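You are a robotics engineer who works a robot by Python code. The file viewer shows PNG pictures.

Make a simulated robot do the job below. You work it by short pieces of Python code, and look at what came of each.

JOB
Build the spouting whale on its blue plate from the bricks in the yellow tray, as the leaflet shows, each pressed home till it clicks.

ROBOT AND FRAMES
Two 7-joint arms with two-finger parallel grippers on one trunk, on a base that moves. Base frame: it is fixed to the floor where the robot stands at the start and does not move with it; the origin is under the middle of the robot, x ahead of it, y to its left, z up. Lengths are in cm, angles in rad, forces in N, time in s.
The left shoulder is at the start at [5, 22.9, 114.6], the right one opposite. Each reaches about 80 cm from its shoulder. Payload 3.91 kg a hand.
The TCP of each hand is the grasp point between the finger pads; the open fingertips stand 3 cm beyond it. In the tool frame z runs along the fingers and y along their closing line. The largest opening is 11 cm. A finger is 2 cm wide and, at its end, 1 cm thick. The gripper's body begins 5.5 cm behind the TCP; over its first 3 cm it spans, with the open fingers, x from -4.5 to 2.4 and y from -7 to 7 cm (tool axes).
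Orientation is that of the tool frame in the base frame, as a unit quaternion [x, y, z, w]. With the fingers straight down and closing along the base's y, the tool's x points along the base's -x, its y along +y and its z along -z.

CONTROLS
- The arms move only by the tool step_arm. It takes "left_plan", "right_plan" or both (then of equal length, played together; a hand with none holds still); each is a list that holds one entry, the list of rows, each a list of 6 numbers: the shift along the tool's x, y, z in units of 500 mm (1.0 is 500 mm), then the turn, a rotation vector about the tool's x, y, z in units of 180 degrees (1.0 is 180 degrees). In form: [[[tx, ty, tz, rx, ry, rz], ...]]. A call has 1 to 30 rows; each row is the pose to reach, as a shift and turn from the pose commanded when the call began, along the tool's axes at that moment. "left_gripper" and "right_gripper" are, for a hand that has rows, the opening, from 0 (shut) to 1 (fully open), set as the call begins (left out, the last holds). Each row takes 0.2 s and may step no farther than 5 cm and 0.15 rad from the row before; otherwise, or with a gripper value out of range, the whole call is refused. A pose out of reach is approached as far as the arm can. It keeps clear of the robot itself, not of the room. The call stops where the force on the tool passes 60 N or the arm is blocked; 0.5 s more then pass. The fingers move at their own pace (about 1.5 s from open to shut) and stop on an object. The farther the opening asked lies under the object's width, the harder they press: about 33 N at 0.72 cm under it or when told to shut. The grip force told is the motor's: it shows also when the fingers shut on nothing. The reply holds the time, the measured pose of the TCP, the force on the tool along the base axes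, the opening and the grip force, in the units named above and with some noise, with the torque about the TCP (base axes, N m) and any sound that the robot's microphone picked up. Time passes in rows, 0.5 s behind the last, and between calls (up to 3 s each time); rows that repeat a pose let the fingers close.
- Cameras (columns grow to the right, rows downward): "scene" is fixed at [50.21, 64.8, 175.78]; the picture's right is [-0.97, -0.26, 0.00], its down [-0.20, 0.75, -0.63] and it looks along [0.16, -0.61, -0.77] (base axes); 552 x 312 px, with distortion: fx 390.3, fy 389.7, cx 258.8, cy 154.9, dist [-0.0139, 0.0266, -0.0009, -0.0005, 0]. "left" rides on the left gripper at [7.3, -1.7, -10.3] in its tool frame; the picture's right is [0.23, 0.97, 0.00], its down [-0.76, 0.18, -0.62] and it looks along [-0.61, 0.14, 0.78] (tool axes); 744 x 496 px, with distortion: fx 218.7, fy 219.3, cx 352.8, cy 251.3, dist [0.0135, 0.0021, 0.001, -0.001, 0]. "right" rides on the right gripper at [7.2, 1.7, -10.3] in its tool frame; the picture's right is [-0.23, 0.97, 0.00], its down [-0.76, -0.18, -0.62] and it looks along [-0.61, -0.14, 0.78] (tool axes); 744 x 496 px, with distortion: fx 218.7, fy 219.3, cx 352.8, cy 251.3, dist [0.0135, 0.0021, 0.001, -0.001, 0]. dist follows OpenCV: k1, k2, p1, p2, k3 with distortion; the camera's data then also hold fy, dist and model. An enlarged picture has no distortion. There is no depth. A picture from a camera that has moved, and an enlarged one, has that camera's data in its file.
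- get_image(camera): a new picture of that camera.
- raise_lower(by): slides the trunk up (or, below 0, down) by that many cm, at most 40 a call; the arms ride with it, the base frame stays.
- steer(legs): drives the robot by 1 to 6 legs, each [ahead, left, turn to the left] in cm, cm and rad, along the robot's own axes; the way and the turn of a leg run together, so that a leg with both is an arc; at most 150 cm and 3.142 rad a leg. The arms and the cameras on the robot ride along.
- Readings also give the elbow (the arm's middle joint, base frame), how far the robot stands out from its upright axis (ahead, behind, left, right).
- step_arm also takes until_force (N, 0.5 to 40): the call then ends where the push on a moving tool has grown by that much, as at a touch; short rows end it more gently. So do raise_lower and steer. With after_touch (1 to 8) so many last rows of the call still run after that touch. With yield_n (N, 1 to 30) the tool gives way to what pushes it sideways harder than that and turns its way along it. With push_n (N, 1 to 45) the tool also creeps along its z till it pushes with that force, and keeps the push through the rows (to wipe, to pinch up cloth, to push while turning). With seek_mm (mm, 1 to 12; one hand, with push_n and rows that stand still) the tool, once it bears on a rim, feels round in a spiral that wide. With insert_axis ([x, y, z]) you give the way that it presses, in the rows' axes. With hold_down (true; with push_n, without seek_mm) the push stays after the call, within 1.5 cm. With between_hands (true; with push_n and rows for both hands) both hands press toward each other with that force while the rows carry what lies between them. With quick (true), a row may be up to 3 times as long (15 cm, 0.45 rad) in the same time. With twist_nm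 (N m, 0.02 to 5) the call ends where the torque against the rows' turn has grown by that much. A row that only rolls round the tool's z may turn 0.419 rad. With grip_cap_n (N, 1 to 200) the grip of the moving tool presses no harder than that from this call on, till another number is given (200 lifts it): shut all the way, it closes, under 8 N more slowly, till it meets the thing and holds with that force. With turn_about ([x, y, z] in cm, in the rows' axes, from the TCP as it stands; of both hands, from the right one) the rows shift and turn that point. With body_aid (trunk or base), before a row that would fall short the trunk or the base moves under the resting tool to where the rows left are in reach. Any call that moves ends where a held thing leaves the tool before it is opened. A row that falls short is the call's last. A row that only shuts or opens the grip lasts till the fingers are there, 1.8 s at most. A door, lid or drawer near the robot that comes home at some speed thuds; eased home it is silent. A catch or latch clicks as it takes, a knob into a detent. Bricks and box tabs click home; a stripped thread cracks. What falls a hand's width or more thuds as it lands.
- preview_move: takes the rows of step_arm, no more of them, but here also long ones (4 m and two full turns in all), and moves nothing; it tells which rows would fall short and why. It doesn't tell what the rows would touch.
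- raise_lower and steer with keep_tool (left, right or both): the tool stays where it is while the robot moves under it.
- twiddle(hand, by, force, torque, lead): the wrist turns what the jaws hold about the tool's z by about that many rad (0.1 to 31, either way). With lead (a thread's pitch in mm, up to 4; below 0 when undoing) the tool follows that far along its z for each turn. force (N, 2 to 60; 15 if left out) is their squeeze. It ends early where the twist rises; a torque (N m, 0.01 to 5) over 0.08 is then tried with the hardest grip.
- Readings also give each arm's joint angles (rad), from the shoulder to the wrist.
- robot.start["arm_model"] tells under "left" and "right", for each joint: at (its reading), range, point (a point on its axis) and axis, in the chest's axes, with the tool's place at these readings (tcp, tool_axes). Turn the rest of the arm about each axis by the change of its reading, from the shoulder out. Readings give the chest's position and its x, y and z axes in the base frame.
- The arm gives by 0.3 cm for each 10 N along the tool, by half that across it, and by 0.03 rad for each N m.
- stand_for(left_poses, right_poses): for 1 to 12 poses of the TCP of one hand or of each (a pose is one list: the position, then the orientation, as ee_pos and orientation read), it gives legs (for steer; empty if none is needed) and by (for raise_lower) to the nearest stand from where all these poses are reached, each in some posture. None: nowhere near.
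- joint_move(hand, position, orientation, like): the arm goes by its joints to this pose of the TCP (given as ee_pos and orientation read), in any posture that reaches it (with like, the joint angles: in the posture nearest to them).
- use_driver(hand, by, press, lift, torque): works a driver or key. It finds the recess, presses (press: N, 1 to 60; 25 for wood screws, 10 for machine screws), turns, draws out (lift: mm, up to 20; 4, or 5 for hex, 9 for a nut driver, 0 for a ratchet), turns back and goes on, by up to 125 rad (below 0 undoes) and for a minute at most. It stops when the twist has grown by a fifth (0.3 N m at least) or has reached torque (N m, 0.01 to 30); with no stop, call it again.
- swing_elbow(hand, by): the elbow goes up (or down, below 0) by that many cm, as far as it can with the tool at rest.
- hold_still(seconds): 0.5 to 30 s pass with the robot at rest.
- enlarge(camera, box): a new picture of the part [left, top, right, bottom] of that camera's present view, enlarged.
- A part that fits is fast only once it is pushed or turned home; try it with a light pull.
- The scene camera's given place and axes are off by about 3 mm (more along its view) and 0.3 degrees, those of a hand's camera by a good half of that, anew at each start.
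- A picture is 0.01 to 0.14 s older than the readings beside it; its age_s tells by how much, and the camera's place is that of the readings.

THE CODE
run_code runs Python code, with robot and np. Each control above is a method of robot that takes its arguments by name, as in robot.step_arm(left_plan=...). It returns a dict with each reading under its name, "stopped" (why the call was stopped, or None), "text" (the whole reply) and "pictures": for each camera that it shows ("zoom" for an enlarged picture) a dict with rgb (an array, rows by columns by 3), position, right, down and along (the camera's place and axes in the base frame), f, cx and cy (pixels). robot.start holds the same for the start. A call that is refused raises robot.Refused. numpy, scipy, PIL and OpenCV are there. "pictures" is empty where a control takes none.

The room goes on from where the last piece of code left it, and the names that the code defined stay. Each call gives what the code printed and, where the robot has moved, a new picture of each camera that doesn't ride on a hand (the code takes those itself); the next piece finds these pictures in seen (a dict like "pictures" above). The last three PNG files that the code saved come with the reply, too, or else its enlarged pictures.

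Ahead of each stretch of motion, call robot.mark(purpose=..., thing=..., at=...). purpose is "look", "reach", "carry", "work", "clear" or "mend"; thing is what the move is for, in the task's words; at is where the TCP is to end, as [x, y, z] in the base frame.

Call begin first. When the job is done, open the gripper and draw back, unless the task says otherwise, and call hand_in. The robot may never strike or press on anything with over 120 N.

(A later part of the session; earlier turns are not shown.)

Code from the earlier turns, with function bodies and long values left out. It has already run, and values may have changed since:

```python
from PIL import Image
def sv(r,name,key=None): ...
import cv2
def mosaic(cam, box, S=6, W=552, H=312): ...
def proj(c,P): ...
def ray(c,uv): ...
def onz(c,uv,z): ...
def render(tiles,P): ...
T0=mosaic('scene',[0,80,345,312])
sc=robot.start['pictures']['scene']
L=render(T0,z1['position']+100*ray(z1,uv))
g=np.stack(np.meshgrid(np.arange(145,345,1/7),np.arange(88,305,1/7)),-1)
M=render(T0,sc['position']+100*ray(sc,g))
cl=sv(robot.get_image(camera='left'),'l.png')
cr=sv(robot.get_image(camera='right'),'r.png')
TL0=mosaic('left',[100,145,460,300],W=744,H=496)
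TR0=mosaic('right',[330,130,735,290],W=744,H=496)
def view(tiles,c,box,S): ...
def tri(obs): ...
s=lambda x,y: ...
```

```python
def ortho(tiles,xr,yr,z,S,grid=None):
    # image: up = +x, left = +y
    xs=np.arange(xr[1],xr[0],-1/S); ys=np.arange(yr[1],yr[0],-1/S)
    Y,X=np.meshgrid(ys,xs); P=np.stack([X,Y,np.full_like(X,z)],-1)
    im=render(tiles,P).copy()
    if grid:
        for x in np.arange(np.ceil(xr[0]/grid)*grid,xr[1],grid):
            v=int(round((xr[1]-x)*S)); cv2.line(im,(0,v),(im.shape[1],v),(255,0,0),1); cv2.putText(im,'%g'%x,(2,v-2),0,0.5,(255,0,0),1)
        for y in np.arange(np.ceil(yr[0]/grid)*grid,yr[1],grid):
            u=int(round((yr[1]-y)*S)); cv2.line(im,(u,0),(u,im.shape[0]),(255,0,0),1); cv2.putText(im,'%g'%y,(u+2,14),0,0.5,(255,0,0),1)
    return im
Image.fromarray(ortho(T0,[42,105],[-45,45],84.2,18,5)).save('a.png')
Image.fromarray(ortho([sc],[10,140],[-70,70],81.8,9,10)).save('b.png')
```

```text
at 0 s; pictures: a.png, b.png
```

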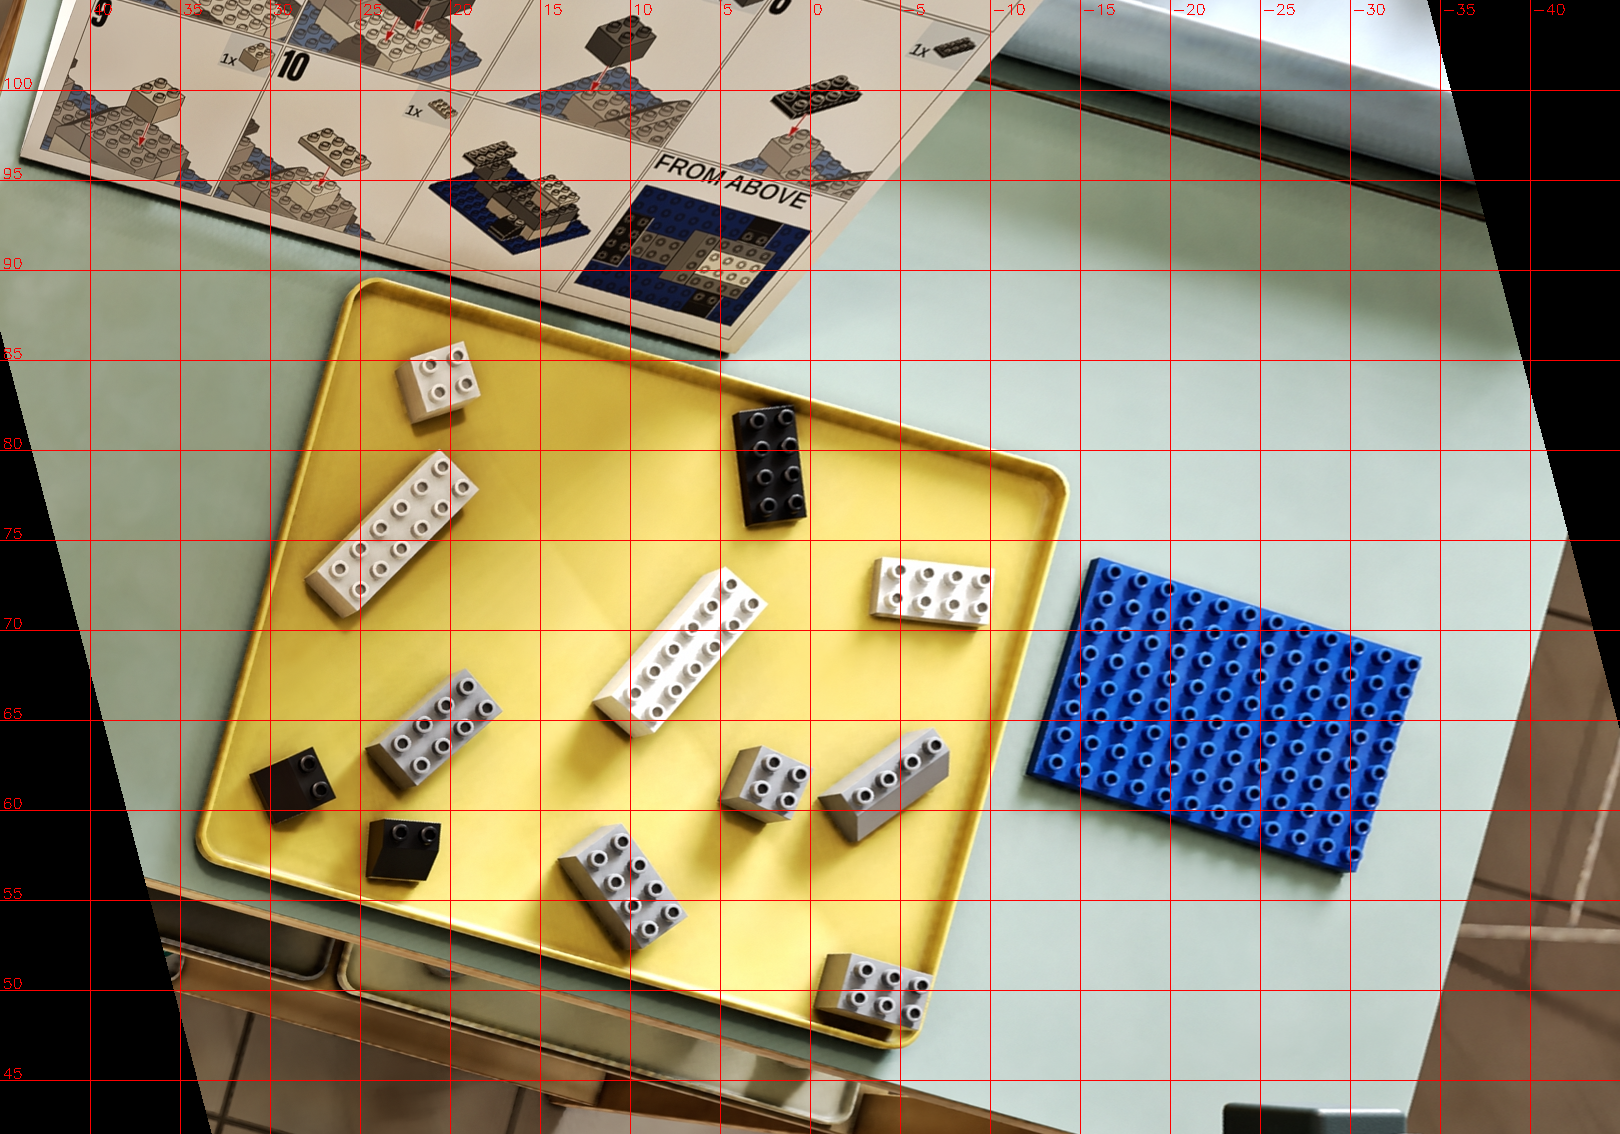

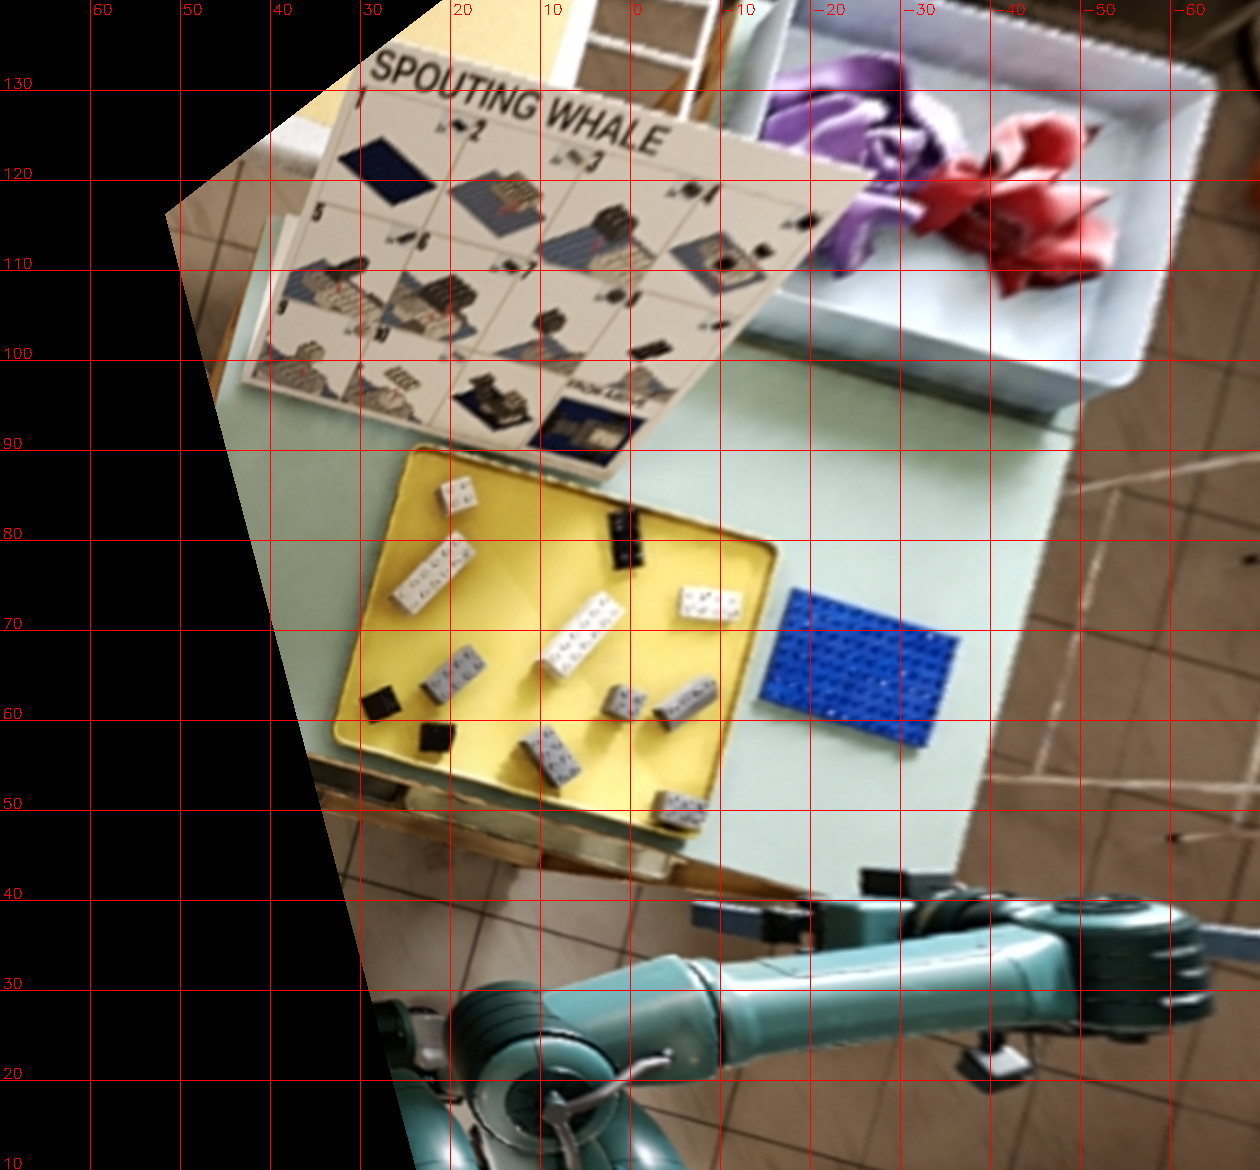

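```python
za=sv(robot.enlarge(camera='scene',box=[270,150,552,312]),'a.png')
Image.fromarray(view(TR0,cr,[455,130,545,190],14)).save('b.png')
Image.fromarray(view(T0,sc,[195,155,245,190],24)).save('c.png')
print(onz(cl,np.array([[392,8],[428,15]]),5),onz(cl,np.array([[392,8],[428,15]]),10))
print(onz(sc,np.array([[388,300],[395,283]]),10))
from scipy.spatial.transform import Rotation as Rot
R0=np.diag([-1.,1,-1])
def Rt(psi): return Rot.from_euler('z',psi).as_matrix()@R0
def pose(p,psi): return list(map(float,p))+list(Rot.from_matrix(Rt(psi)).as_quat())
PS=[pose([84.3,20.4,85.5],3.4),pose([80,1,85],1.6),pose([75.5,23,85.5],2.3),pose([61,28,85.5],2),pose([50,-4.5,85.5],1.3),pose([69,-31,86],2.85),pose([59.5,-28,86],2.85),pose([64,-29.5,98],1.276),pose([84.3,20.4,95],3.4)]
print(robot.stand_for(left_poses=PS))
print(robot.stand_for(right_poses=PS))
```

```text
[[13.10695751 13.43120298  5.        ]
 [11.79465999 26.61345082  5.        ]] [[14.01129852 13.02451655 10.        ]
 [12.75583009 25.63590661 10.        ]]
[[ 11.91970811  -3.57331265  10.        ]
 [  9.37152307 -11.80167536  10.        ]]
{'stopped': None, 'text': 'legs: [[15.0, 7.5, 0.0], [0.0, 0.0, -1.047]]\nby: 0.0', 'legs': [[15.0, 7.5, 0.0], [0.0, 0.0, -1.047]], 'by': 0.0, 'pictures': {}}
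{'stopped': None, 'text': 'legs: [[22.5, 30.0, 0.0], [0.0, 0.0, 0.524]]\nby: 0.0', 'legs': [[22.5, 30.0, 0.0], [0.0, 0.0, 0.524]], 'by': 0.0, 'pictures': {}}
at 0 s; pictures: scene, a.png, b.png, c.png
```

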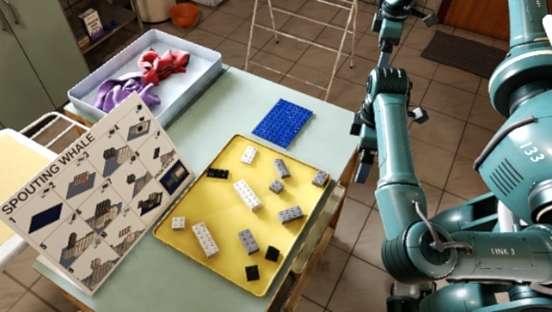

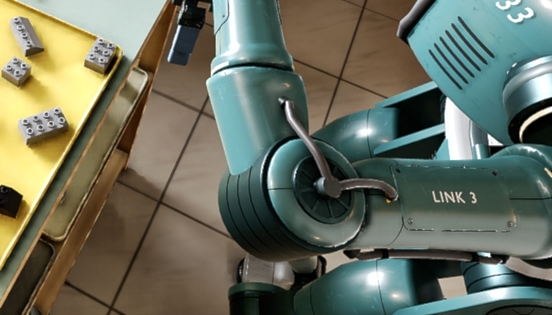

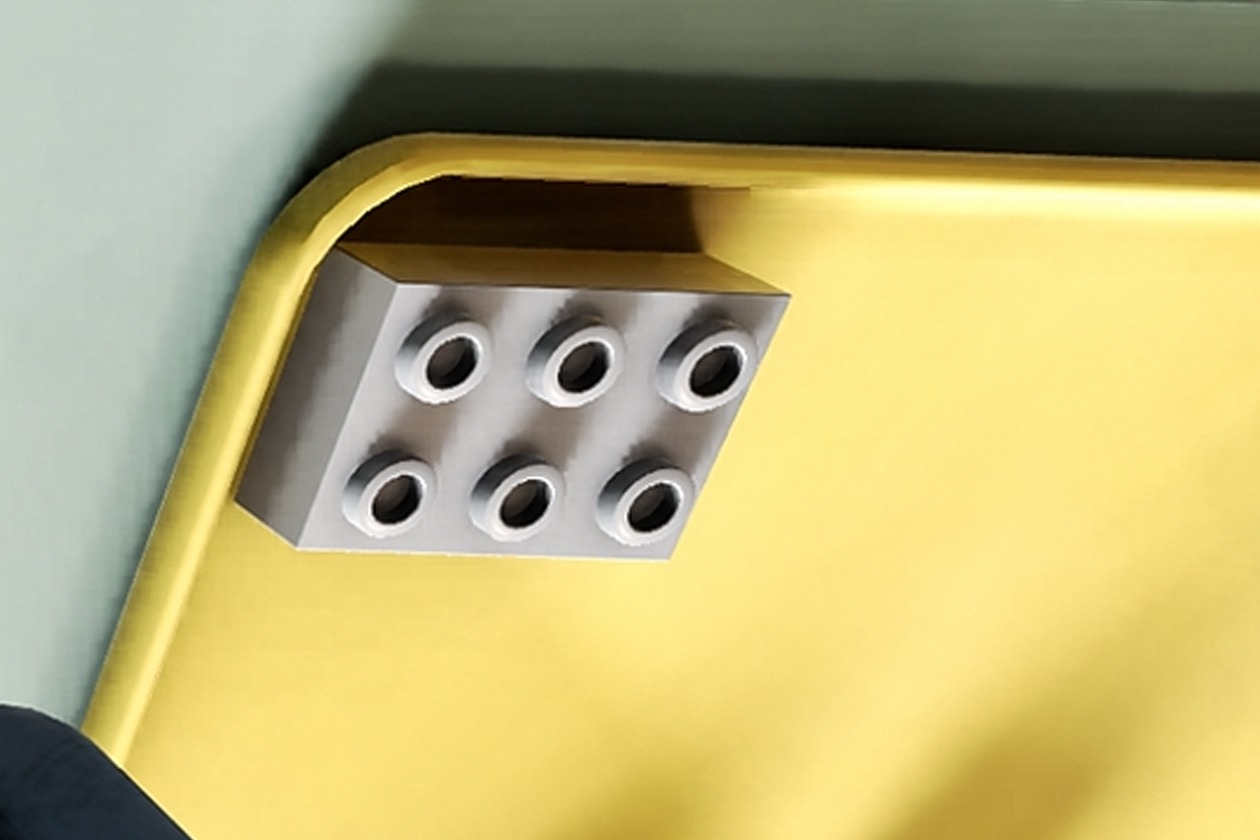

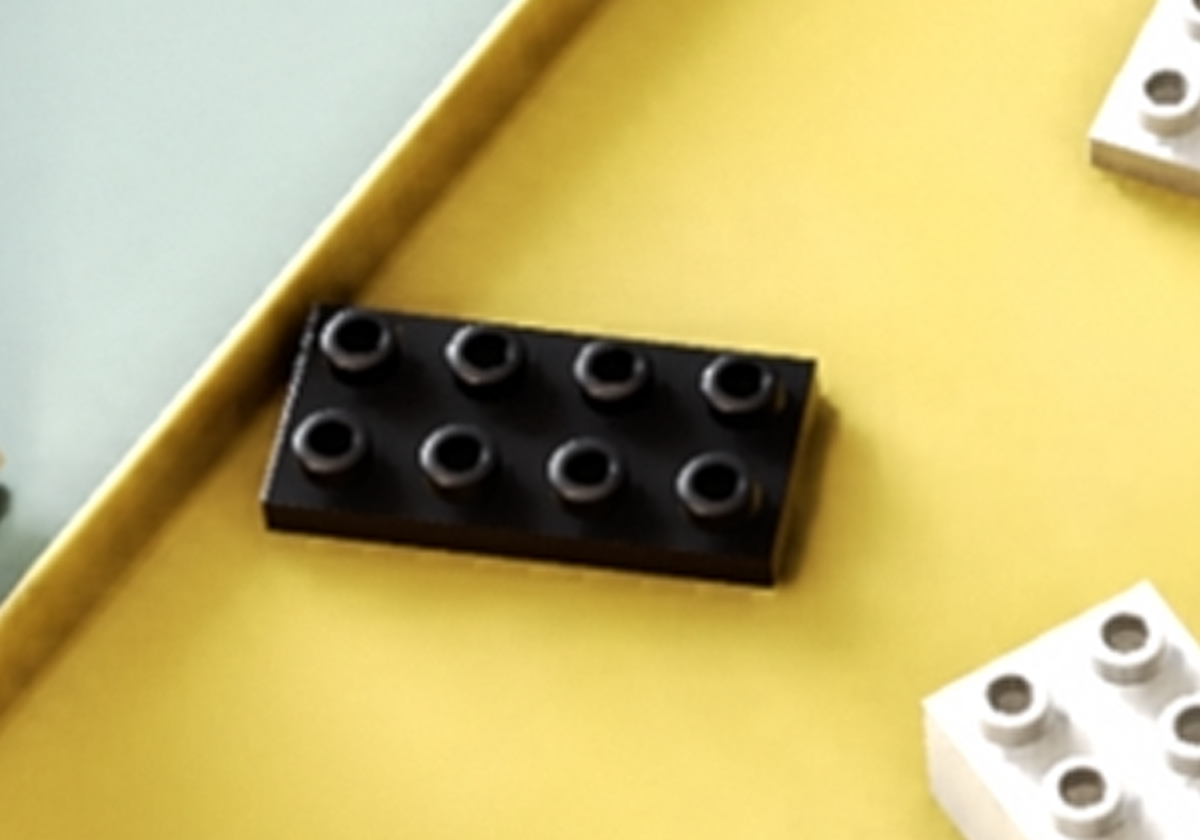

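```python
from scipy.optimize import least_squares
AM=robot.start['arm_model']
def fk(hand,q):
    m=AM[hand]; R=np.eye(3); t=np.zeros(3); pts=[]
    for i in range(7):
        a=np.array(m['axis'][i]); p=np.array(m['point'][i]); pts.append(R@p+t)
        Ri=Rot.from_rotvec(a/np.linalg.norm(a)*(q[i]-m['at'][i])).as_matrix()
        t=t+R@(p-Ri@p); R=R@Ri
    return R@np.array(m['tcp'])+t, R@np.array(m['tool_axes']).T, np.array(pts)
p,R,pts=fk('left',AM['left']['at']); print(np.linalg.norm(np.diff(pts,axis=0),axis=1))
sv(robot.enlarge(camera='left',box=[330,0,500,110]),'a.png')
sv(robot.enlarge(camera='right',box=[400,0,744,200]),'b.png')
Tb=mosaic('scene',[340,150,552,312])
Image.fromarray(view(Tb,sc,[340,150,552,312],6)).save('c.png')
```

```text
[ 6.44        9.29909135 21.790849    9.80321376 20.39908821  5.50000909]
at 0 s; pictures: a.png, b.png, c.png
```

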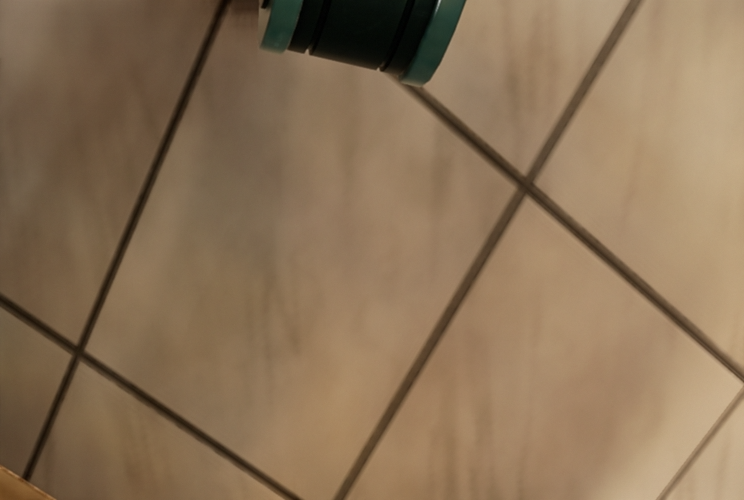

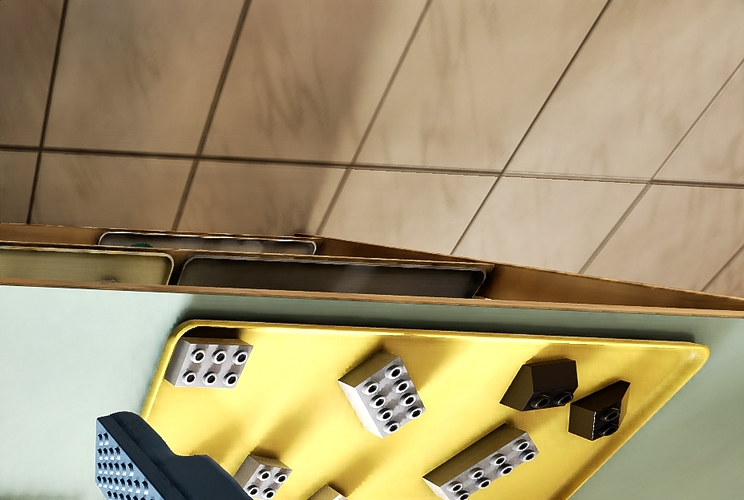

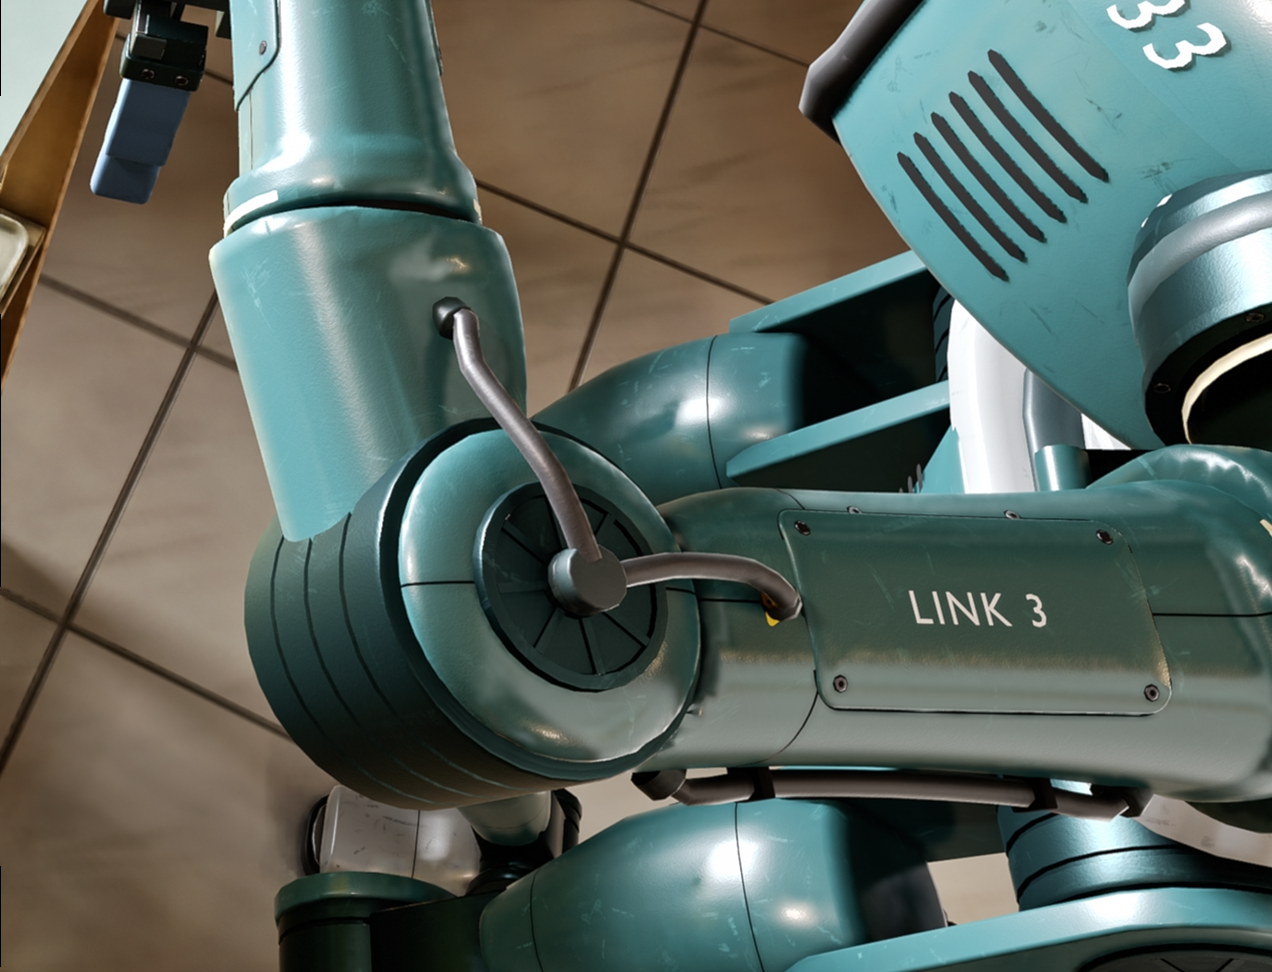

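```python
print(tri([(cl,(391,11)),(sc,(340+280/6,150+895/6))]))
for z in (40,45,50): print(onz(cl,np.array([[391,11],[426,19]]),z))
# table edge
print(onz(cr,np.array([[306,120],[744,130]]),81.8))

def vcam(tiles):
    # stitch zoom tiles into one pinhole picture
    f=tiles[0]['f']; cx=max(t['cx'] for t in tiles); cy=max(t['cy'] for t in tiles)
    W=int(max(cx+(t['rgb'].shape[1]-t['cx'])*f/t['f'] for t in tiles)); H=int(max(cy+(t['rgb'].shape[0]-t['cy'])*f/t['f'] for t in tiles))
    acc=np.zeros((H,W,3),'float32'); ws=np.zeros((H,W),'float32')
    for t in tiles:
        s=f/t['f']; A=np.array([[s,0,cx-t['cx']*s],[0,s,cy-t['cy']*s]])
        h,w=t['rgb'].shape[:2]; yy,xx=np.mgrid[:h,:w]
        wt=np.clip(np.minimum(np.minimum(xx,w-1-xx),np.minimum(yy,h-1-yy))-1,0,20).astype('float32')
        wt=cv2.warpAffine(wt,A,(W,H)); acc+=cv2.warpAffine(t['rgb'].astype('float32'),A,(W,H),borderMode=cv2.BORDER_REPLICATE)*wt[...,None]; ws+=wt
    c={'f':f,'cx':cx,'cy':cy,'rgb':np.clip(acc/np.maximum(ws,1e-6)[...,None],0,255).astype('uint8'),'valid':ws>0}
    c['position']=np.mean([t['position'] for t in tiles],0)
    Mx=np.mean([np.stack([t['right'],t['down'],t['along']],1) for t in tiles],0); U,_,Vt=np.linalg.svd(Mx); Mx=U@Vt
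    c['right'],c['down'],c['along']=Mx.T
    return c
VS=vcam(T0); VL=vcam(TL0); VR=vcam(TR0)
print([t['position'] for t in TL0][:5],[t['f'] for t in TL0])
PIT=1.6;HB=1.92;HP=0.64;HS=0.35
# stud-top pixel readings in c.png of the tray (7x)
st={'W6a':[(679,656),(646,673),(786,792),(753,811)],'W6b':[(394,954),(355,973),(488,1126),(447,1146)],
'G3':[(1228,582),(1263,597),(1195,636),(1231,652)],'G2':[(918,652),(948,671),(895,677),(926,698)],
'G4a':[(954,873),(970,906),(1068,834),(1086,867)],'G4b':[(715,998),(677,1016),(773,1104),(733,1123)],
'W2':[(212,918),(254,916),(208,955),(251,953)],'GS':[(921,506),(966,590)],'KSa':[(879,1118),(864,1157)],'KSb':[(723,1263),(769,1255)],
'KP':[(454,568),(445,598),(566,580),(559,610)],'WP':[(731,416),(765,427),(690,496),(724,506)]}
for k,v in st.items():
    z=82+HS+(HP if k in('KP','WP') else HB)
    P=onz(sc,np.array([s(*a) for a in v]),z); n=len(P)//2
    d=P[n:].mean(0)-P[:n].mean(0)
    print(k,P.mean(0).round(2),round(np.arctan2(d[1],d[0]),3),round(np.linalg.norm(d),2))
```

```text
(array([20.4142427 , 10.22338097, 43.87943776]), [0.2173357849134825, 0.21733578491348293])
[[19.95701563 10.50929964 40.        ]
 [19.25558596 19.58019373 40.        ]]
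[[20.82906288 10.10728002 45.        ]
 [20.17122193 18.61448445 45.        ]]
[[21.70111013  9.70526041 50.        ]
 [21.0868579  17.64877517 50.        ]]
[[ 36.54930803 -34.26690519  81.8       ]
 [ 55.28378637  35.61634495  81.8       ]]
[array([ 33.99,   4.04, 120.46]), array([ 33.99,   4.04, 120.46]), array([ 33.99,   4.04, 120.46]), array([ 33.99,   4.04, 120.46]), array([ 33.99,   4.04, 120.46])] [1346.7, 1322.0, 1314.3, 1337.8, 1348.0, 1322.9, 1314.3, 1338.6, 1344.0, 1322.9, 1315.2, 1336.9]
W6a [68.96  6.53 84.27] 2.419 7.93
W6b [75.66 22.77 84.27] 2.351 8.1
G3 [49.92 -4.4  84.27] 1.302 3.24
G2 [61.58  1.69 84.27] 1.192 1.61
G4a [55.83  9.69 84.27] -2.518 4.86
G4b [64.69 20.36 84.27] 2.295 4.83
W2 [84.19 20.15 84.27] 1.876 1.6
GS [62.19 -4.91 84.27] 2.201 4.81
KSa [58.71 21.98 84.27] 1.471 1.62
KSb [61.86 27.57 84.27] -2.703 1.63
KP [79.77  1.   82.99] -3.014 4.87
WP [72.59 -8.17 82.99] 1.464 4.85
at 0 s; pictures: none, as the robot has not moved
```

```python
rng_=np.array(AM['left']['range'])
def ik(p,psi,base,zc=114.55,q0=None):
    Rb=Rot.from_euler('z',base[2]).as_matrix(); pc=Rb.T@(np.array(p)-[base[0],base[1],zc]); Rc=Rb.T@Rt(psi)
    mid=rng_.mean(1); half=(rng_[:,1]-rng_[:,0])/2
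    def f(q):
        a,R,_=fk('left',q); return np.r_[a-pc,30*Rot.from_matrix(R@Rc.T).as_rotvec(),0.3*((q-mid)/half)**3]
    best=None
    for q7 in (-1.5,1.5):
        q=np.array(AM['left']['at']); q[6]=q7
        r=least_squares(f,q,bounds=(rng_[:,0],rng_[:,1]),max_nfev=60)
        if best is None or r.cost<best.cost: best=r
    return best.x,np.linalg.norm(best.fun[:6])
tests={'W6b':([75.7,22.8],2.35),'W6a':([69,6.5],3.99),'G3':([49.9,-4.4],1.3),'KSa':([58,22],3.04),'KSb':([61.5,28.3],5.15),'GS':([61.5,-5.4],3.77),'G4a':([55.8,9.7],3.77),'KP':([79.8,1],3.27),'W2':([84.2,20.2],3.45),'far':([68.7,-31],2.85),'mid':([65.6,-30],1.276),'mid2':([65.6,-30],4.42)}
for k,(p,psi) in tests.items():
    for z in (85.2,94):
        q,e=ik(p+[z],psi,(10.2,-6.3,-0.71)); print(k,z,q.round(2),round(e,2))
print(onz(cr,np.array([[190,178],[225,260],[100,174]]),0), tri([(cr,(0,243)),(sc,(357,5))]))
```

```text
W6b 85.2 [ 0.06  1.72 -0.62  1.35 -1.27  1.07 -0.44] 0.0
W6b 94 [ 0.19  1.88 -0.65  1.4  -1.17  1.21 -0.45] 0.0
W6a 85.2 [ 0.73  1.52 -1.03  1.78 -1.68  1.29  1.83] 0.0
W6a 94 [-0.17  1.92 -0.16  1.84 -1.31  1.17  1.78] 0.0
G3 85.2 [ 1.04  1.32 -1.44  2.38 -1.94  1.4  -0.05] 0.01
G3 94 [ 1.45  1.37 -1.51  2.45 -1.63  1.55 -0.05] 0.01
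KSa 85.2 [ 0.47  2.11 -1.34  2.09 -1.44  0.67  0.6 ] 0.0
KSa 94 [ 0.95  2.25 -1.35  2.16 -1.39  1.13  0.52] 0.0
KSb 85.2 [-0.1   2.19 -1.17  1.85 -0.6   0.42  1.94] 0.0
KSb 94 [ 0.57  2.28 -1.29  1.91 -1.09  0.91  2.27] 0.0
GS 85.2 [ 1.15  1.28 -1.43  1.99 -1.79  1.38  2.06] 0.0
GS 94 [ 1.5   1.32 -1.55  2.05 -1.6   1.54  2.06] 0.0
G4a 85.2 [ 0.38  1.89 -1.    2.29 -1.74  0.93  1.9 ] 0.0
G4a 94 [ 0.66  2.04 -0.96  2.36 -1.47  1.15  1.76] 0.01
KP 85.2 [ 1.29  1.16 -1.5   1.22 -1.61  1.35  0.89] 0.0
KP 94 [ 1.56  1.2  -1.61  1.28 -1.56  1.53  0.91] 0.0
W2 85.2 [ 1.15  1.31 -1.37  0.82 -1.5   1.34  0.51] 0.0
W2 94 [ 1.46  1.37 -1.48  0.9  -1.58  1.54  0.55] 0.0
far 85.2 [ 1.43  0.38 -1.67  0.91 -1.58  1.37  0.95] 0.0
far 94 [ 1.62  0.42 -1.73  0.99 -1.46  1.48  0.98] 0.0
mid 85.2 [ 1.44  0.46 -1.69  1.13 -1.6   1.36 -0.48] 0.0
mid 94 [ 1.64  0.49 -1.75  1.19 -1.46  1.46 -0.46] 0.0
mid2 85.2 [ 1.43  0.46 -1.67  1.13 -1.61  1.37  2.67] 0.0
mid2 94 [ 1.67  0.48 -1.8   1.19 -1.42  1.43  2.68] 0.0
[[ 5.61405505e+01 -1.25693650e+02 -1.42108547e-14]
 [ 1.15262865e+02 -1.42244485e+02 -1.42108547e-14]
 [ 4.35342722e+01 -1.71864490e+02 -1.42108547e-14]] (array([  48.32576431, -132.3530281 ,   69.30451692]), [1.864831764635252, 1.8648317646352404])
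at 0 s; pictures: none, as the robot has not moved
```

```python
robot.mark(purpose='reach',thing='white 2x6 brick in the yellow tray',at=[45.3,-28.7,110])
r=robot.steer(legs=[[11.8,-2.5,-0.71]]); print(r['text']); last=r
```

```text
clock: 2.5
left_ee_pos: [45.15, -28.64, 109.95]
left_orientation: [0.345, 0.939, 0.0, 0.0]
left_contact_force: [0.3, 0.2, -0.1]
left_torque: [0.0, -0.01, -0.05]
left_width: 11.01
left_grasp_force: 0.0
left_joint angles: [1.782, 0.417, -1.367, 1.73, -1.326, 1.82, -1.778]
left_elbow: [57.12, -2.15, 121.07]
right_ee_pos: [22.97, -52.84, 113.83]
right_orientation: [0.345, 0.939, 0.001, 0.0]
right_contact_force: [0.6, 0.7, 0.5]
right_torque: [0.0, 0.02, 0.0]
right_width: 11.02
right_grasp_force: 0.1
right_joint angles: [-0.372, 2.377, 0.593, 1.857, -0.84, 1.436, -2.512]
right_elbow: [-6.94, -49.05, 135.42]
trunk travel left (down, up): [-36.6, 13.7]
robot x, y, heading: [10.12, -6.02, -0.704]
stands out: [45.8, 29.5, 39.7, 51.0]
chest position: [10.03, -6.27, 114.66]
chest axes: [[0.7623, -0.6472, -0.0001], [0.6472, 0.7623, 0.0002], [0.0, -0.0002, 1.0]]
at 3 s; pictures: scene
```

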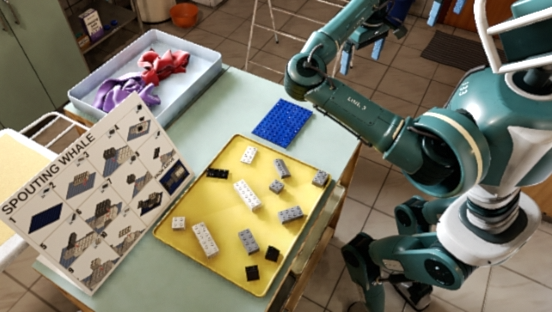

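```python
for i in range(4):
    g=robot.get_image(camera='left'); c=g['pictures']['left']; print(c['position'],c['right'],c['along'],c['age_s'])
print(g['text']); print(g.keys())
cl1=sv(g,'l.png')
print(r['left_orientation'],r['left_ee_pos'])
```

```text
[ 38.61 -25.2  120.42] [ 4.579e-01  8.890e-01 -2.000e-04] [ 0.5539 -0.2856 -0.7821] 0.073
[ 38.61 -25.2  120.42] [ 4.579e-01  8.890e-01 -2.000e-04] [ 0.5539 -0.2856 -0.7821] 0.073
[ 38.61 -25.2  120.42] [ 4.579e-01  8.890e-01 -2.000e-04] [ 0.5539 -0.2856 -0.7821] 0.073
[ 38.61 -25.2  120.42] [ 4.579e-01  8.890e-01 -2.000e-04] [ 0.5539 -0.2856 -0.7821] 0.073
taken
dict_keys(['stopped', 'text', 'taken', 'pictures'])
[0.345, 0.939, 0.0, 0.0] [45.15, -28.64, 109.95]
at 3 s; pictures: l.png
```

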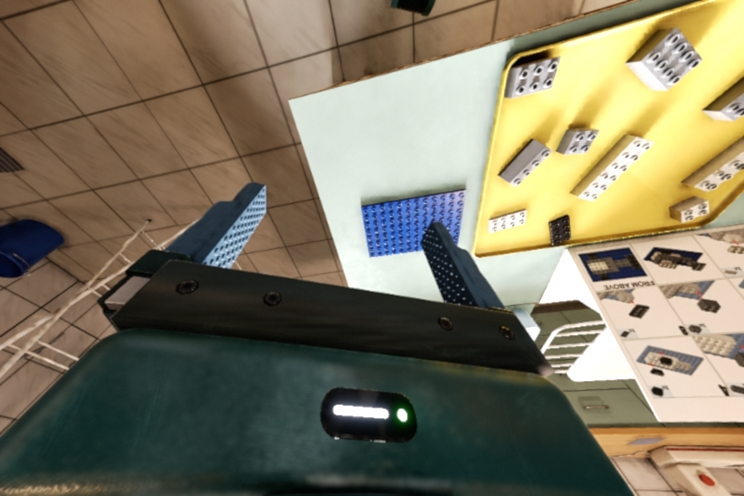

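```python
from scipy.ndimage import map_coordinates, gaussian_filter
def shot(cam,box):
    W,H=(552,312) if cam=='scene' else (744,496)
    l,t,r_,b=[int(v) for v in box]; l=max(l,0);t=max(t,0);r_=min(r_,W);b=min(b,H)
    tw,th=W//6,H//6
    nx=max(1,int(np.ceil((r_-l-8)/(tw-8)))); ny=max(1,int(np.ceil((b-t-8)/(th-8))))
    xs=np.linspace(l,r_-tw,nx) if nx>1 else [(l+r_-tw)/2]; ys=np.linspace(t,b-th,ny) if ny>1 else [(t+b-th)/2]
    tiles=[]
    for y in ys:
        for x in xs:
            x0=int(max(0,min(x,W-tw))); y0=int(max(0,min(y,H-th)))
            tiles.append(robot.enlarge(camera=cam,box=[x0,y0,x0+tw,y0+th])['pictures']['zoom'])
    v=vcam(tiles); v['cam']=cam; v['ee']=np.array(last['left_ee_pos']); v['q']=np.array(last['left_orientation']); v['w']=last['left_width']
    return v
VL1=shot('left',[350,15,744,265])
VS['cam']='scene';VL['cam']='left';VR['cam']='right'
VL['ee']=np.array(robot.start['left_ee_pos']);VL['q']=np.array(robot.start['left_orientation'])
# shapes: local x = long axis (or stud row), slope faces local +y
SH={'PL':(12,8,HP,0),'W6a':(6,2,HB,0),'W6b':(6,2,HB,0),'G3':(3,2,HB,0),'G2':(2,2,HB,0),'G4a':(4,2,HB,0),'G4b':(4,2,HB,0),'W2':(2,2,HB,0),'GS':(4,2,HB,1),'KSa':(2,2,HB,1),'KSb':(2,2,HB,1),'KP':(4,2,HP,0),'WP':(4,2,HP,0)}
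def studs(k):
    nx,ny,h,sl=SH[k]
    return np.array([[(i-(nx-1)/2)*PIT,(j-(ny-1)/2)*PIT,0] for i in range(nx) for j in range(1 if sl else ny)])
def Rz(a): return Rot.from_euler('z',a).as_matrix()
# pose: x,y,z(stud tops),yaw
OB={'PL':[65.45,-24.95,82.8,-1.866],'W6a':[68.96,6.53,84.27,2.419],'W6b':[75.66,22.77,84.27,2.351],'G3':[49.92,-4.4,84.27,1.302],'G2':[61.58,1.69,84.27,1.192],'G4a':[55.83,9.69,84.27,-2.518],'G4b':[64.69,20.36,84.27,2.295],'W2':[84.19,20.15,84.27,1.876],'GS':[62.19,-4.91,84.27,2.201],'KSa':[58.71,21.98,84.27,1.471],'KSb':[61.86,27.57,84.27,0.439],'KP':[79.77,1,82.99,-3.014],'WP':[72.59,-8.17,82.99,1.464]}
OB={k:np.array(v) for k,v in OB.items()}
for k in('GS','KSa','KSb'): OB[k][:3]+=Rz(OB[k][3])@[0,0.8,0]
def wst(k,o=None):
    o=OB[k] if o is None else o
    return studs(k)@Rz(o[3]).T+o[:3]
SS=50
def rect(c,ctr,R,hx,hy,S=SS):
    xs=np.arange(-int(hx*S),int(hx*S)+1)/S; ys=np.arange(-int(hy*S),int(hy*S)+1)/S
    X,Y=np.meshgrid(xs,ys); P=np.stack([X,Y,0*X],-1)@R.T+ctr
    uv=proj(c,P).astype('float32')
    return cv2.remap(c['rgb'],uv[...,0],uv[...,1],cv2.INTER_CUBIC),xs,ys
ims=[]
for c,k in((VR,'G3'),(VL,'G3'),(VS,'G3'),(VR,'PL'),(VL1,'PL'),(VS,'PL')):
    o=OB[k]; ims.append(rect(c,o[:3]+(Rz(o[3])@[3.2,0,0] if k=='PL' else 0),Rz(o[3]),3,3,80)[0])
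Image.fromarray(np.vstack([np.hstack(ims[:3]),np.hstack(ims[3:])])).save('a.png')
```

```text
at 3 s; pictures: a.png
```

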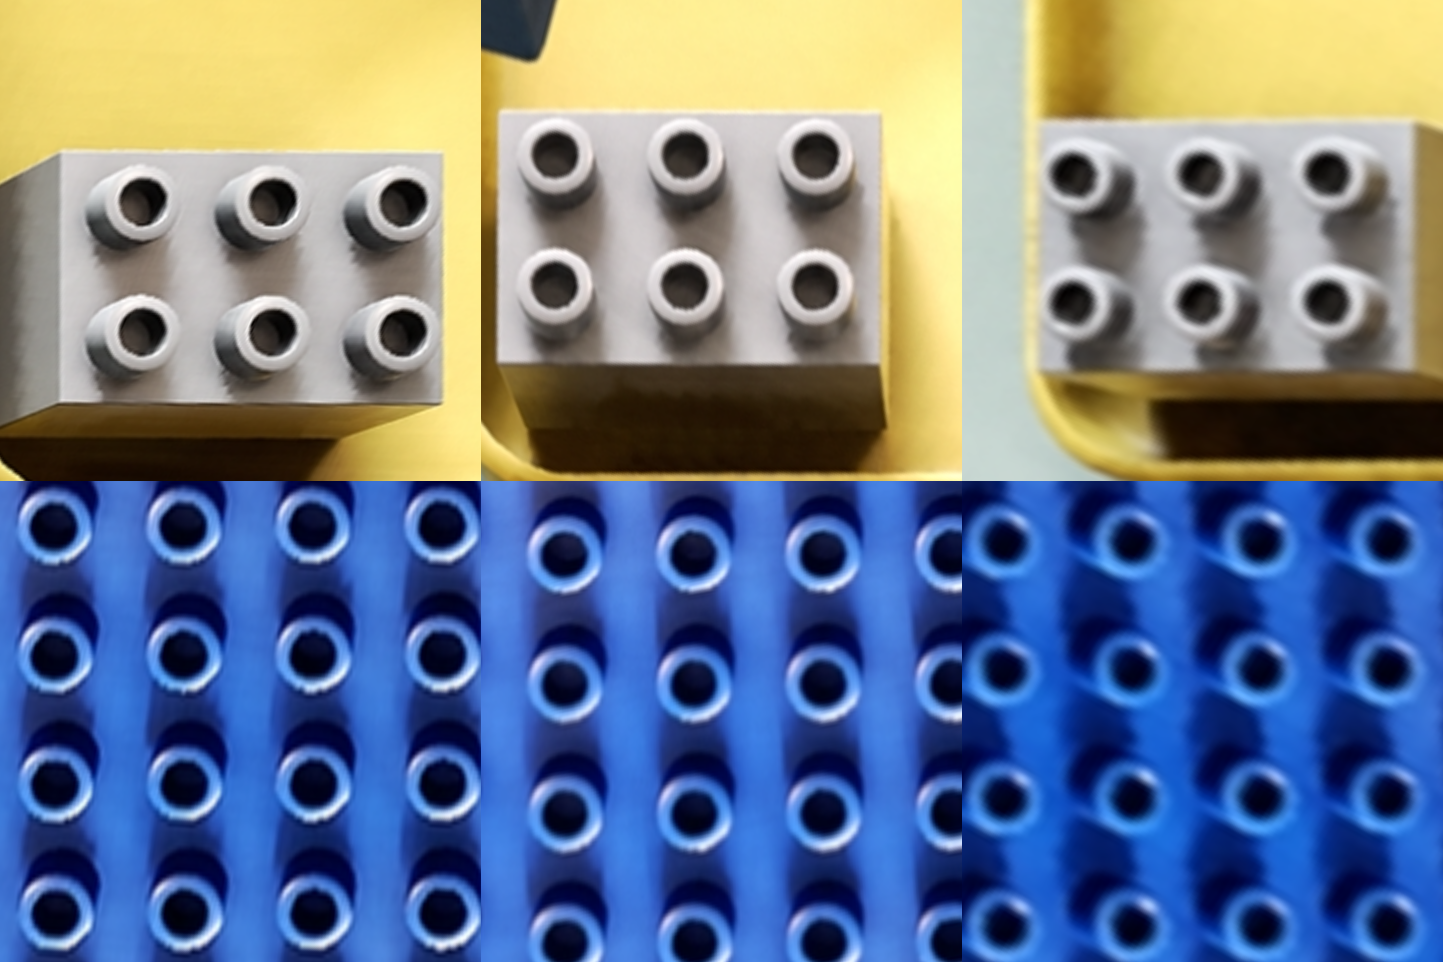

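```python
yy,xx=np.mgrid[-23:24,-23:24]/SS; rr=np.hypot(xx,yy)
TPL=(1/(1+np.exp(-(rr-0.29)/0.02))).astype('float32'); MSK=(rr<0.44).astype('float32')
TH=np.linspace(0,2*np.pi,48,endpoint=False); RS=np.arange(0.19,0.39,0.005)
def det(c,P,R=np.eye(3),srch=0.75,thr=0.55):
    if (P-c['position'])@c['along']<1: return None
    uv=proj(c,P); h,w=c['rgb'].shape[:2]
    if not(5<uv[0]<w-5 and 5<uv[1]<h-5) or not c['valid'][int(uv[1]),int(uv[0])]: return None
    im,xs,ys=rect(c,P,R,srch+0.48,srch+0.48)
    g=np.log(im.astype('float32').max(-1)+12)
    m=np.nan_to_num(cv2.matchTemplate(g,TPL,cv2.TM_CCOEFF_NORMED,mask=MSK),nan=0,posinf=0,neginf=0); m[m>1.001]=0
    j,i=np.unravel_index(m.argmax(),m.shape)
    if m[j,i]<thr: return None
    cx,cy=i+23.,j+23.; gs=gaussian_filter(np.sqrt(im.astype('float32').max(-1)+5),0.8)
    for it in range(2):
        pr=map_coordinates(gs,[cy+SS*np.outer(np.sin(TH),RS),cx+SS*np.outer(np.cos(TH),RS)],order=3,mode='nearest')
        d=np.gradient(pr,axis=1); k=d.argmax(1); rad=RS[k]; w0=((k>0)&(k<len(RS)-1))*1.
        A=np.c_[np.cos(TH),np.sin(TH),np.ones(48)]; w=w0.copy()
        for _ in range(6):
            sol=np.linalg.lstsq(A*w[:,None],rad*w,rcond=None)[0]; e=rad-A@sol; w=w0/np.sqrt(1+(e/0.012)**2)
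        cx+=sol[0]*SS; cy+=sol[1]*SS
    inl=np.mean((abs(e)<0.025)*w0)
    if inl<0.65 or not 0.24<sol[2]<0.35 or np.median(d.max(1))<0.02: return None
    Q=P+R@[xs[0]+cx/SS,ys[0]+cy/SS,0]
    return proj(c,Q),Q,sol[2],inl
CAL={'left':np.zeros(6),'right':np.zeros(6),'scene':np.zeros(6)}
def cc(v,cal=None,e=None):
    cal=CAL[v['cam']] if cal is None else cal
    e=v.get('e',np.zeros(6)) if e is None else e
    R=np.stack([v['right'],v['down'],v['along']],1); c=dict(v)
    c['position']=v['position']+R@cal[:3]+e[:3]; R=Rot.from_rotvec(e[3:]).as_matrix()@R@Rot.from_rotvec(cal[3:]).as_matrix()
    c['right'],c['down'],c['along']=R.T; return c
def detect(v,keys,srch=0.75,verbose=True):
    c=cc(v); v.setdefault('obs',{})
    for k in keys:
        Ps=wst(k); out=[(i,det(c,P,srch=srch)) for i,P in enumerate(Ps)]; out=[(i,d) for i,d in out if d]
        if not out: continue
        D=np.array([d[1]-Ps[i] for i,d in out]); md=np.median(D,0); ok=np.linalg.norm(D-md,axis=1)<0.3
        out=[o for o,b in zip(out,ok) if b]
        if len(out)<2: continue
        v['obs'][k]=(np.array([i for i,d in out]),np.array([d[0] for i,d in out]))
        if verbose: print(v['cam'],k,len(out),'/',len(Ps),md[:2].round(3),'r',np.median([d[2] for i,d in out]).round(3))
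VIEWS=[VS,VL,VR,VL1]
for v in VIEWS: detect(v,list(OB))
def bundle(views,keys,verbose=True,sp=0.03,sr=0.0007):
    cams=['left','right','scene']; nk=len(keys); nv=len(views)
    x0=np.r_[np.concatenate([CAL[c] for c in cams]),np.concatenate([OB[k] for k in keys]),np.zeros(6*nv)]
    def f(x,rep=False):
        res=[]
        for n,v in enumerate(views):
            ci=cams.index(v['cam']); e=x[18+4*nk+6*n:][:6]; c=cc(v,x[6*ci:6*ci+6],e); rv=[]
            for k,(idx,uv) in v['obs'].items():
                if k not in keys: continue
                o=x[18+4*keys.index(k):][:4]; d=(proj(c,wst(k,o)[idx])-uv).ravel(); rv.append(d); res.append(d/(0.6*max(1,np.sqrt(len(idx)/16))))
            res.append(e/np.r_[[sp]*3,[sr]*3])
            if rep and rv: print(v['cam'],'rms',np.sqrt(np.mean(np.concatenate(rv)**2)).round(2),e[:3].round(3),(e[3:]*1000).round(1))
        for ci,cn in enumerate(cams):
            res.append(x[6*ci:6*ci+6]/(np.array([.3,.3,.6,.005,.005,.005])*(1 if cn=='scene' else .55)))
        return np.concatenate(res)
    r=least_squares(f,x0,loss='soft_l1',f_scale=2,x_scale='jac'); x=r.x
    sd=np.sqrt(np.diag(np.linalg.pinv(r.jac.T@r.jac)))
    for ci,cn in enumerate(cams): CAL[cn]=x[6*ci:6*ci+6]
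    for i,k in enumerate(keys): OB[k]=x[18+4*i:][:4].copy()
    for n,v in enumerate(views): v['e']=x[18+4*nk+6*n:][:6].copy()
    if verbose:
        f(x,True)
        for ci,cn in enumerate(cams): print(cn,CAL[cn].round(4),sd[6*ci:6*ci+6].round(4))
        for i,k in enumerate(keys): print(k,OB[k].round(3),sd[18+4*i:][:4].round(3))
np.set_printoptions(suppress=True,linewidth=150)
bundle(VIEWS,list(OB))
```

```text
scene PL 65 / 96 [0.184 0.013] r 0.246
scene W6a 12 / 12 [ 0.038 -0.04 ] r 0.273
scene W6b 12 / 12 [ 0.011 -0.027] r 0.28
scene G3 6 / 6 [ 0.006 -0.025] r 0.256
scene G2 4 / 4 [ 0.021 -0.045] r 0.261
scene G4a 8 / 8 [-0.001  0.017] r 0.266
scene G4b 8 / 8 [ 0.005 -0.018] r 0.272
scene W2 4 / 4 [ 0.027 -0.018] r 0.278
scene GS 4 / 4 [ 0.018 -0.047] r 0.254
scene KSa 2 / 2 [ 0.003 -0.013] r 0.279
scene KSb 2 / 2 [ 0.001 -0.023] r 0.283
scene KP 6 / 8 [ 0.024 -0.043] r 0.275
scene WP 8 / 8 [ 0.017 -0.059] r 0.269
left PL 33 / 96 [0.791 0.65 ] r 0.278
left W6a 10 / 12 [ 0.374 -0.293] r 0.276
left G3 6 / 6 [ 0.116 -0.502] r 0.286
left G2 4 / 4 [ 0.265 -0.397] r 0.275
left G4a 8 / 8 [ 0.154 -0.227] r 0.284
left G4b 8 / 8 [ 0.281 -0.086] r 0.266
left GS 3 / 4 [ 0.299 -0.511] r 0.278
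left KSa 2 / 2 [ 0.167 -0.053] r 0.277
left WP 8 / 8 [ 0.414 -0.578] r 0.274
right PL 96 / 96 [-0.035 -0.063] r 0.287
right W6a 6 / 12 [-0.019  0.618] r 0.279
right W6b 12 / 12 [0.007 0.781] r 0.273
right G3 6 / 6 [-0.22   0.479] r 0.29
right G2 4 / 4 [-0.097  0.54 ] r 0.283
right G4a 7 / 8 [-0.16   0.711] r 0.28
right G4b 8 / 8 [-0.071  0.8  ] r 0.278
right WP 7 / 8 [-0.024  0.321] r 0.282
left PL 79 / 96 [ 0.193 -0.53 ] r 0.277
left W6a 12 / 12 [0.256 0.198] r 0.278
left W6b 5 / 12 [0.344 0.465] r 0.274
left G3 6 / 6 [-0.043  0.023] r 0.286
left G2 4 / 4 [0.112 0.122] r 0.278
left G4a 6 / 8 [0.021 0.296] r 0.282
left W2 4 / 4 [0.463 0.469] r 0.265
left GS 4 / 4 [ 0.133 -0.018] r 0.282
left KP 8 / 8 [0.333 0.112] r 0.275
left WP 8 / 8 [ 0.249 -0.082] r 0.278
scene rms 0.85 [ 0.002  0.001 -0.004] [-0.  -0.2  0. ]
left rms 5.71 [-0.003  0.047  0.729] [-13.    2.4 -25.6]
right rms 0.41 [ 0.009 -0.012  0.002] [0.1 0.1 0.1]
left rms 0.54 [-0.008 -0.03  -0.209] [  0.2 -11.7   4.3]
left [ 0.5248  0.8115  2.6631  0.0168 -0.0064 -0.0023] [0.128  0.3486 0.4406 0.0027 0.0026 0.0023]
right [-0.5171  0.8465  3.0764  0.0026  0.0028 -0.0002] [0.1277 0.3414 0.423  0.0013 0.0017 0.0017]
scene [-0.189   0.4053  3.0258  0.0045 -0.0099  0.0032] [0.1933 0.3231 0.4487 0.0016 0.0018 0.002 ]
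PL [ 67.489 -25.93   81.161  -1.868] [0.112 0.176 0.53  0.002]
W6a [70.554  5.578 83.126  2.415] [0.118 0.181 0.525 0.003]
W6b [77.066 21.704 83.181  2.353] [0.132 0.195 0.526 0.003]
G3 [51.714 -5.2   82.985  1.307] [0.113 0.15  0.524 0.003]
G2 [63.241  0.804 83.084  1.151] [0.116 0.168 0.525 0.005]
G4a [57.531  8.883 83.082 -2.519] [0.12  0.159 0.524 0.003]
G4b [66.245 19.351 83.209  2.283] [0.13  0.175 0.524 0.004]
W2 [85.549 19.103 83.147  1.88 ] [0.129 0.211 0.526 0.007]
GS [63.226 -6.275 83.053  2.193] [0.113 0.168 0.526 0.006]
KSa [59.471 21.162 83.454  1.483] [0.134 0.165 0.524 0.016]
KSb [63.228 26.691 81.978  0.428] [0.311 0.825 2.032 0.023]
KP [81.247  0.103 81.798 -3.024] [0.114 0.201 0.527 0.004]
WP [74.143 -9.077 81.786  1.464] [0.111 0.187 0.528 0.004]
at 3 s; pictures: none, as the robot has not moved
```

```python
del VL['obs']['PL']
for c_ in CAL: CAL[c_]=np.zeros(6)
bundle(VIEWS,list(OB),verbose=False)
o=OB['KSb']; c=cc(VS); o[:3]=onz(c,proj(c,o[:3]),OB['G4b'][2])
for v in VIEWS: v['obs']={}; detect(v,list(OB),srch=0.4,verbose=False)
bundle(VIEWS,list(OB))
```

```text
scene rms 0.2 [-0.002 -0.001  0.   ] [-0.1  0.   0. ]
left rms 0.1 [ 0.007  0.004 -0.006] [ 0.5  0.3 -0.7]
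right rms 0.1 [ 0.002 -0.008  0.   ] [ 0.  -0.2  0. ]
left rms 0.19 [-0.007  0.005  0.005] [-0.6  0.1  0.6]
left [ 0.122  -0.0294  0.0083  0.0006 -0.0005  0.0001] [0.0819 0.1026 0.1438 0.0009 0.0012 0.0013]
right [-0.3142  0.1     0.2639 -0.0026  0.001   0.0001] [0.0845 0.1054 0.1454 0.0011 0.0013 0.0014]
scene [ 0.2462 -0.0743  0.1001  0.0032  0.0011 -0.0012] [0.1581 0.1625 0.1716 0.0012 0.0015 0.0016]
PL [ 65.36  -25.355  83.177  -1.869] [0.073 0.117 0.164 0.002]
W6a [68.656  6.261 84.863  2.418] [0.08  0.122 0.164 0.002]
W6b [75.266 22.472 84.868  2.354] [0.094 0.132 0.165 0.002]
G3 [49.677 -4.64  84.866  1.306] [0.074 0.098 0.163 0.003]
G2 [61.278  1.433 84.867  1.153] [0.078 0.112 0.164 0.004]
G4a [55.536  9.466 84.864 -2.519] [0.082 0.105 0.163 0.002]
G4b [64.359 20.068 84.869  2.289] [0.091 0.117 0.164 0.003]
W2 [83.778 19.867 84.867  1.881] [0.093 0.144 0.167 0.006]
GS [61.253 -5.649 84.863  2.193] [0.075 0.112 0.164 0.004]
KSa [57.583 21.761 84.874  1.493] [0.093 0.11  0.164 0.01 ]
KSb [61.189 27.981 84.872  6.713] [0.1   0.115 0.164 0.01 ]
KP [79.378  0.755 83.584 -3.023] [0.078 0.136 0.166 0.003]
WP [72.25  -8.439 83.576  1.464] [0.074 0.126 0.165 0.003]
at 3 s; pictures: none, as the robot has not moved
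```

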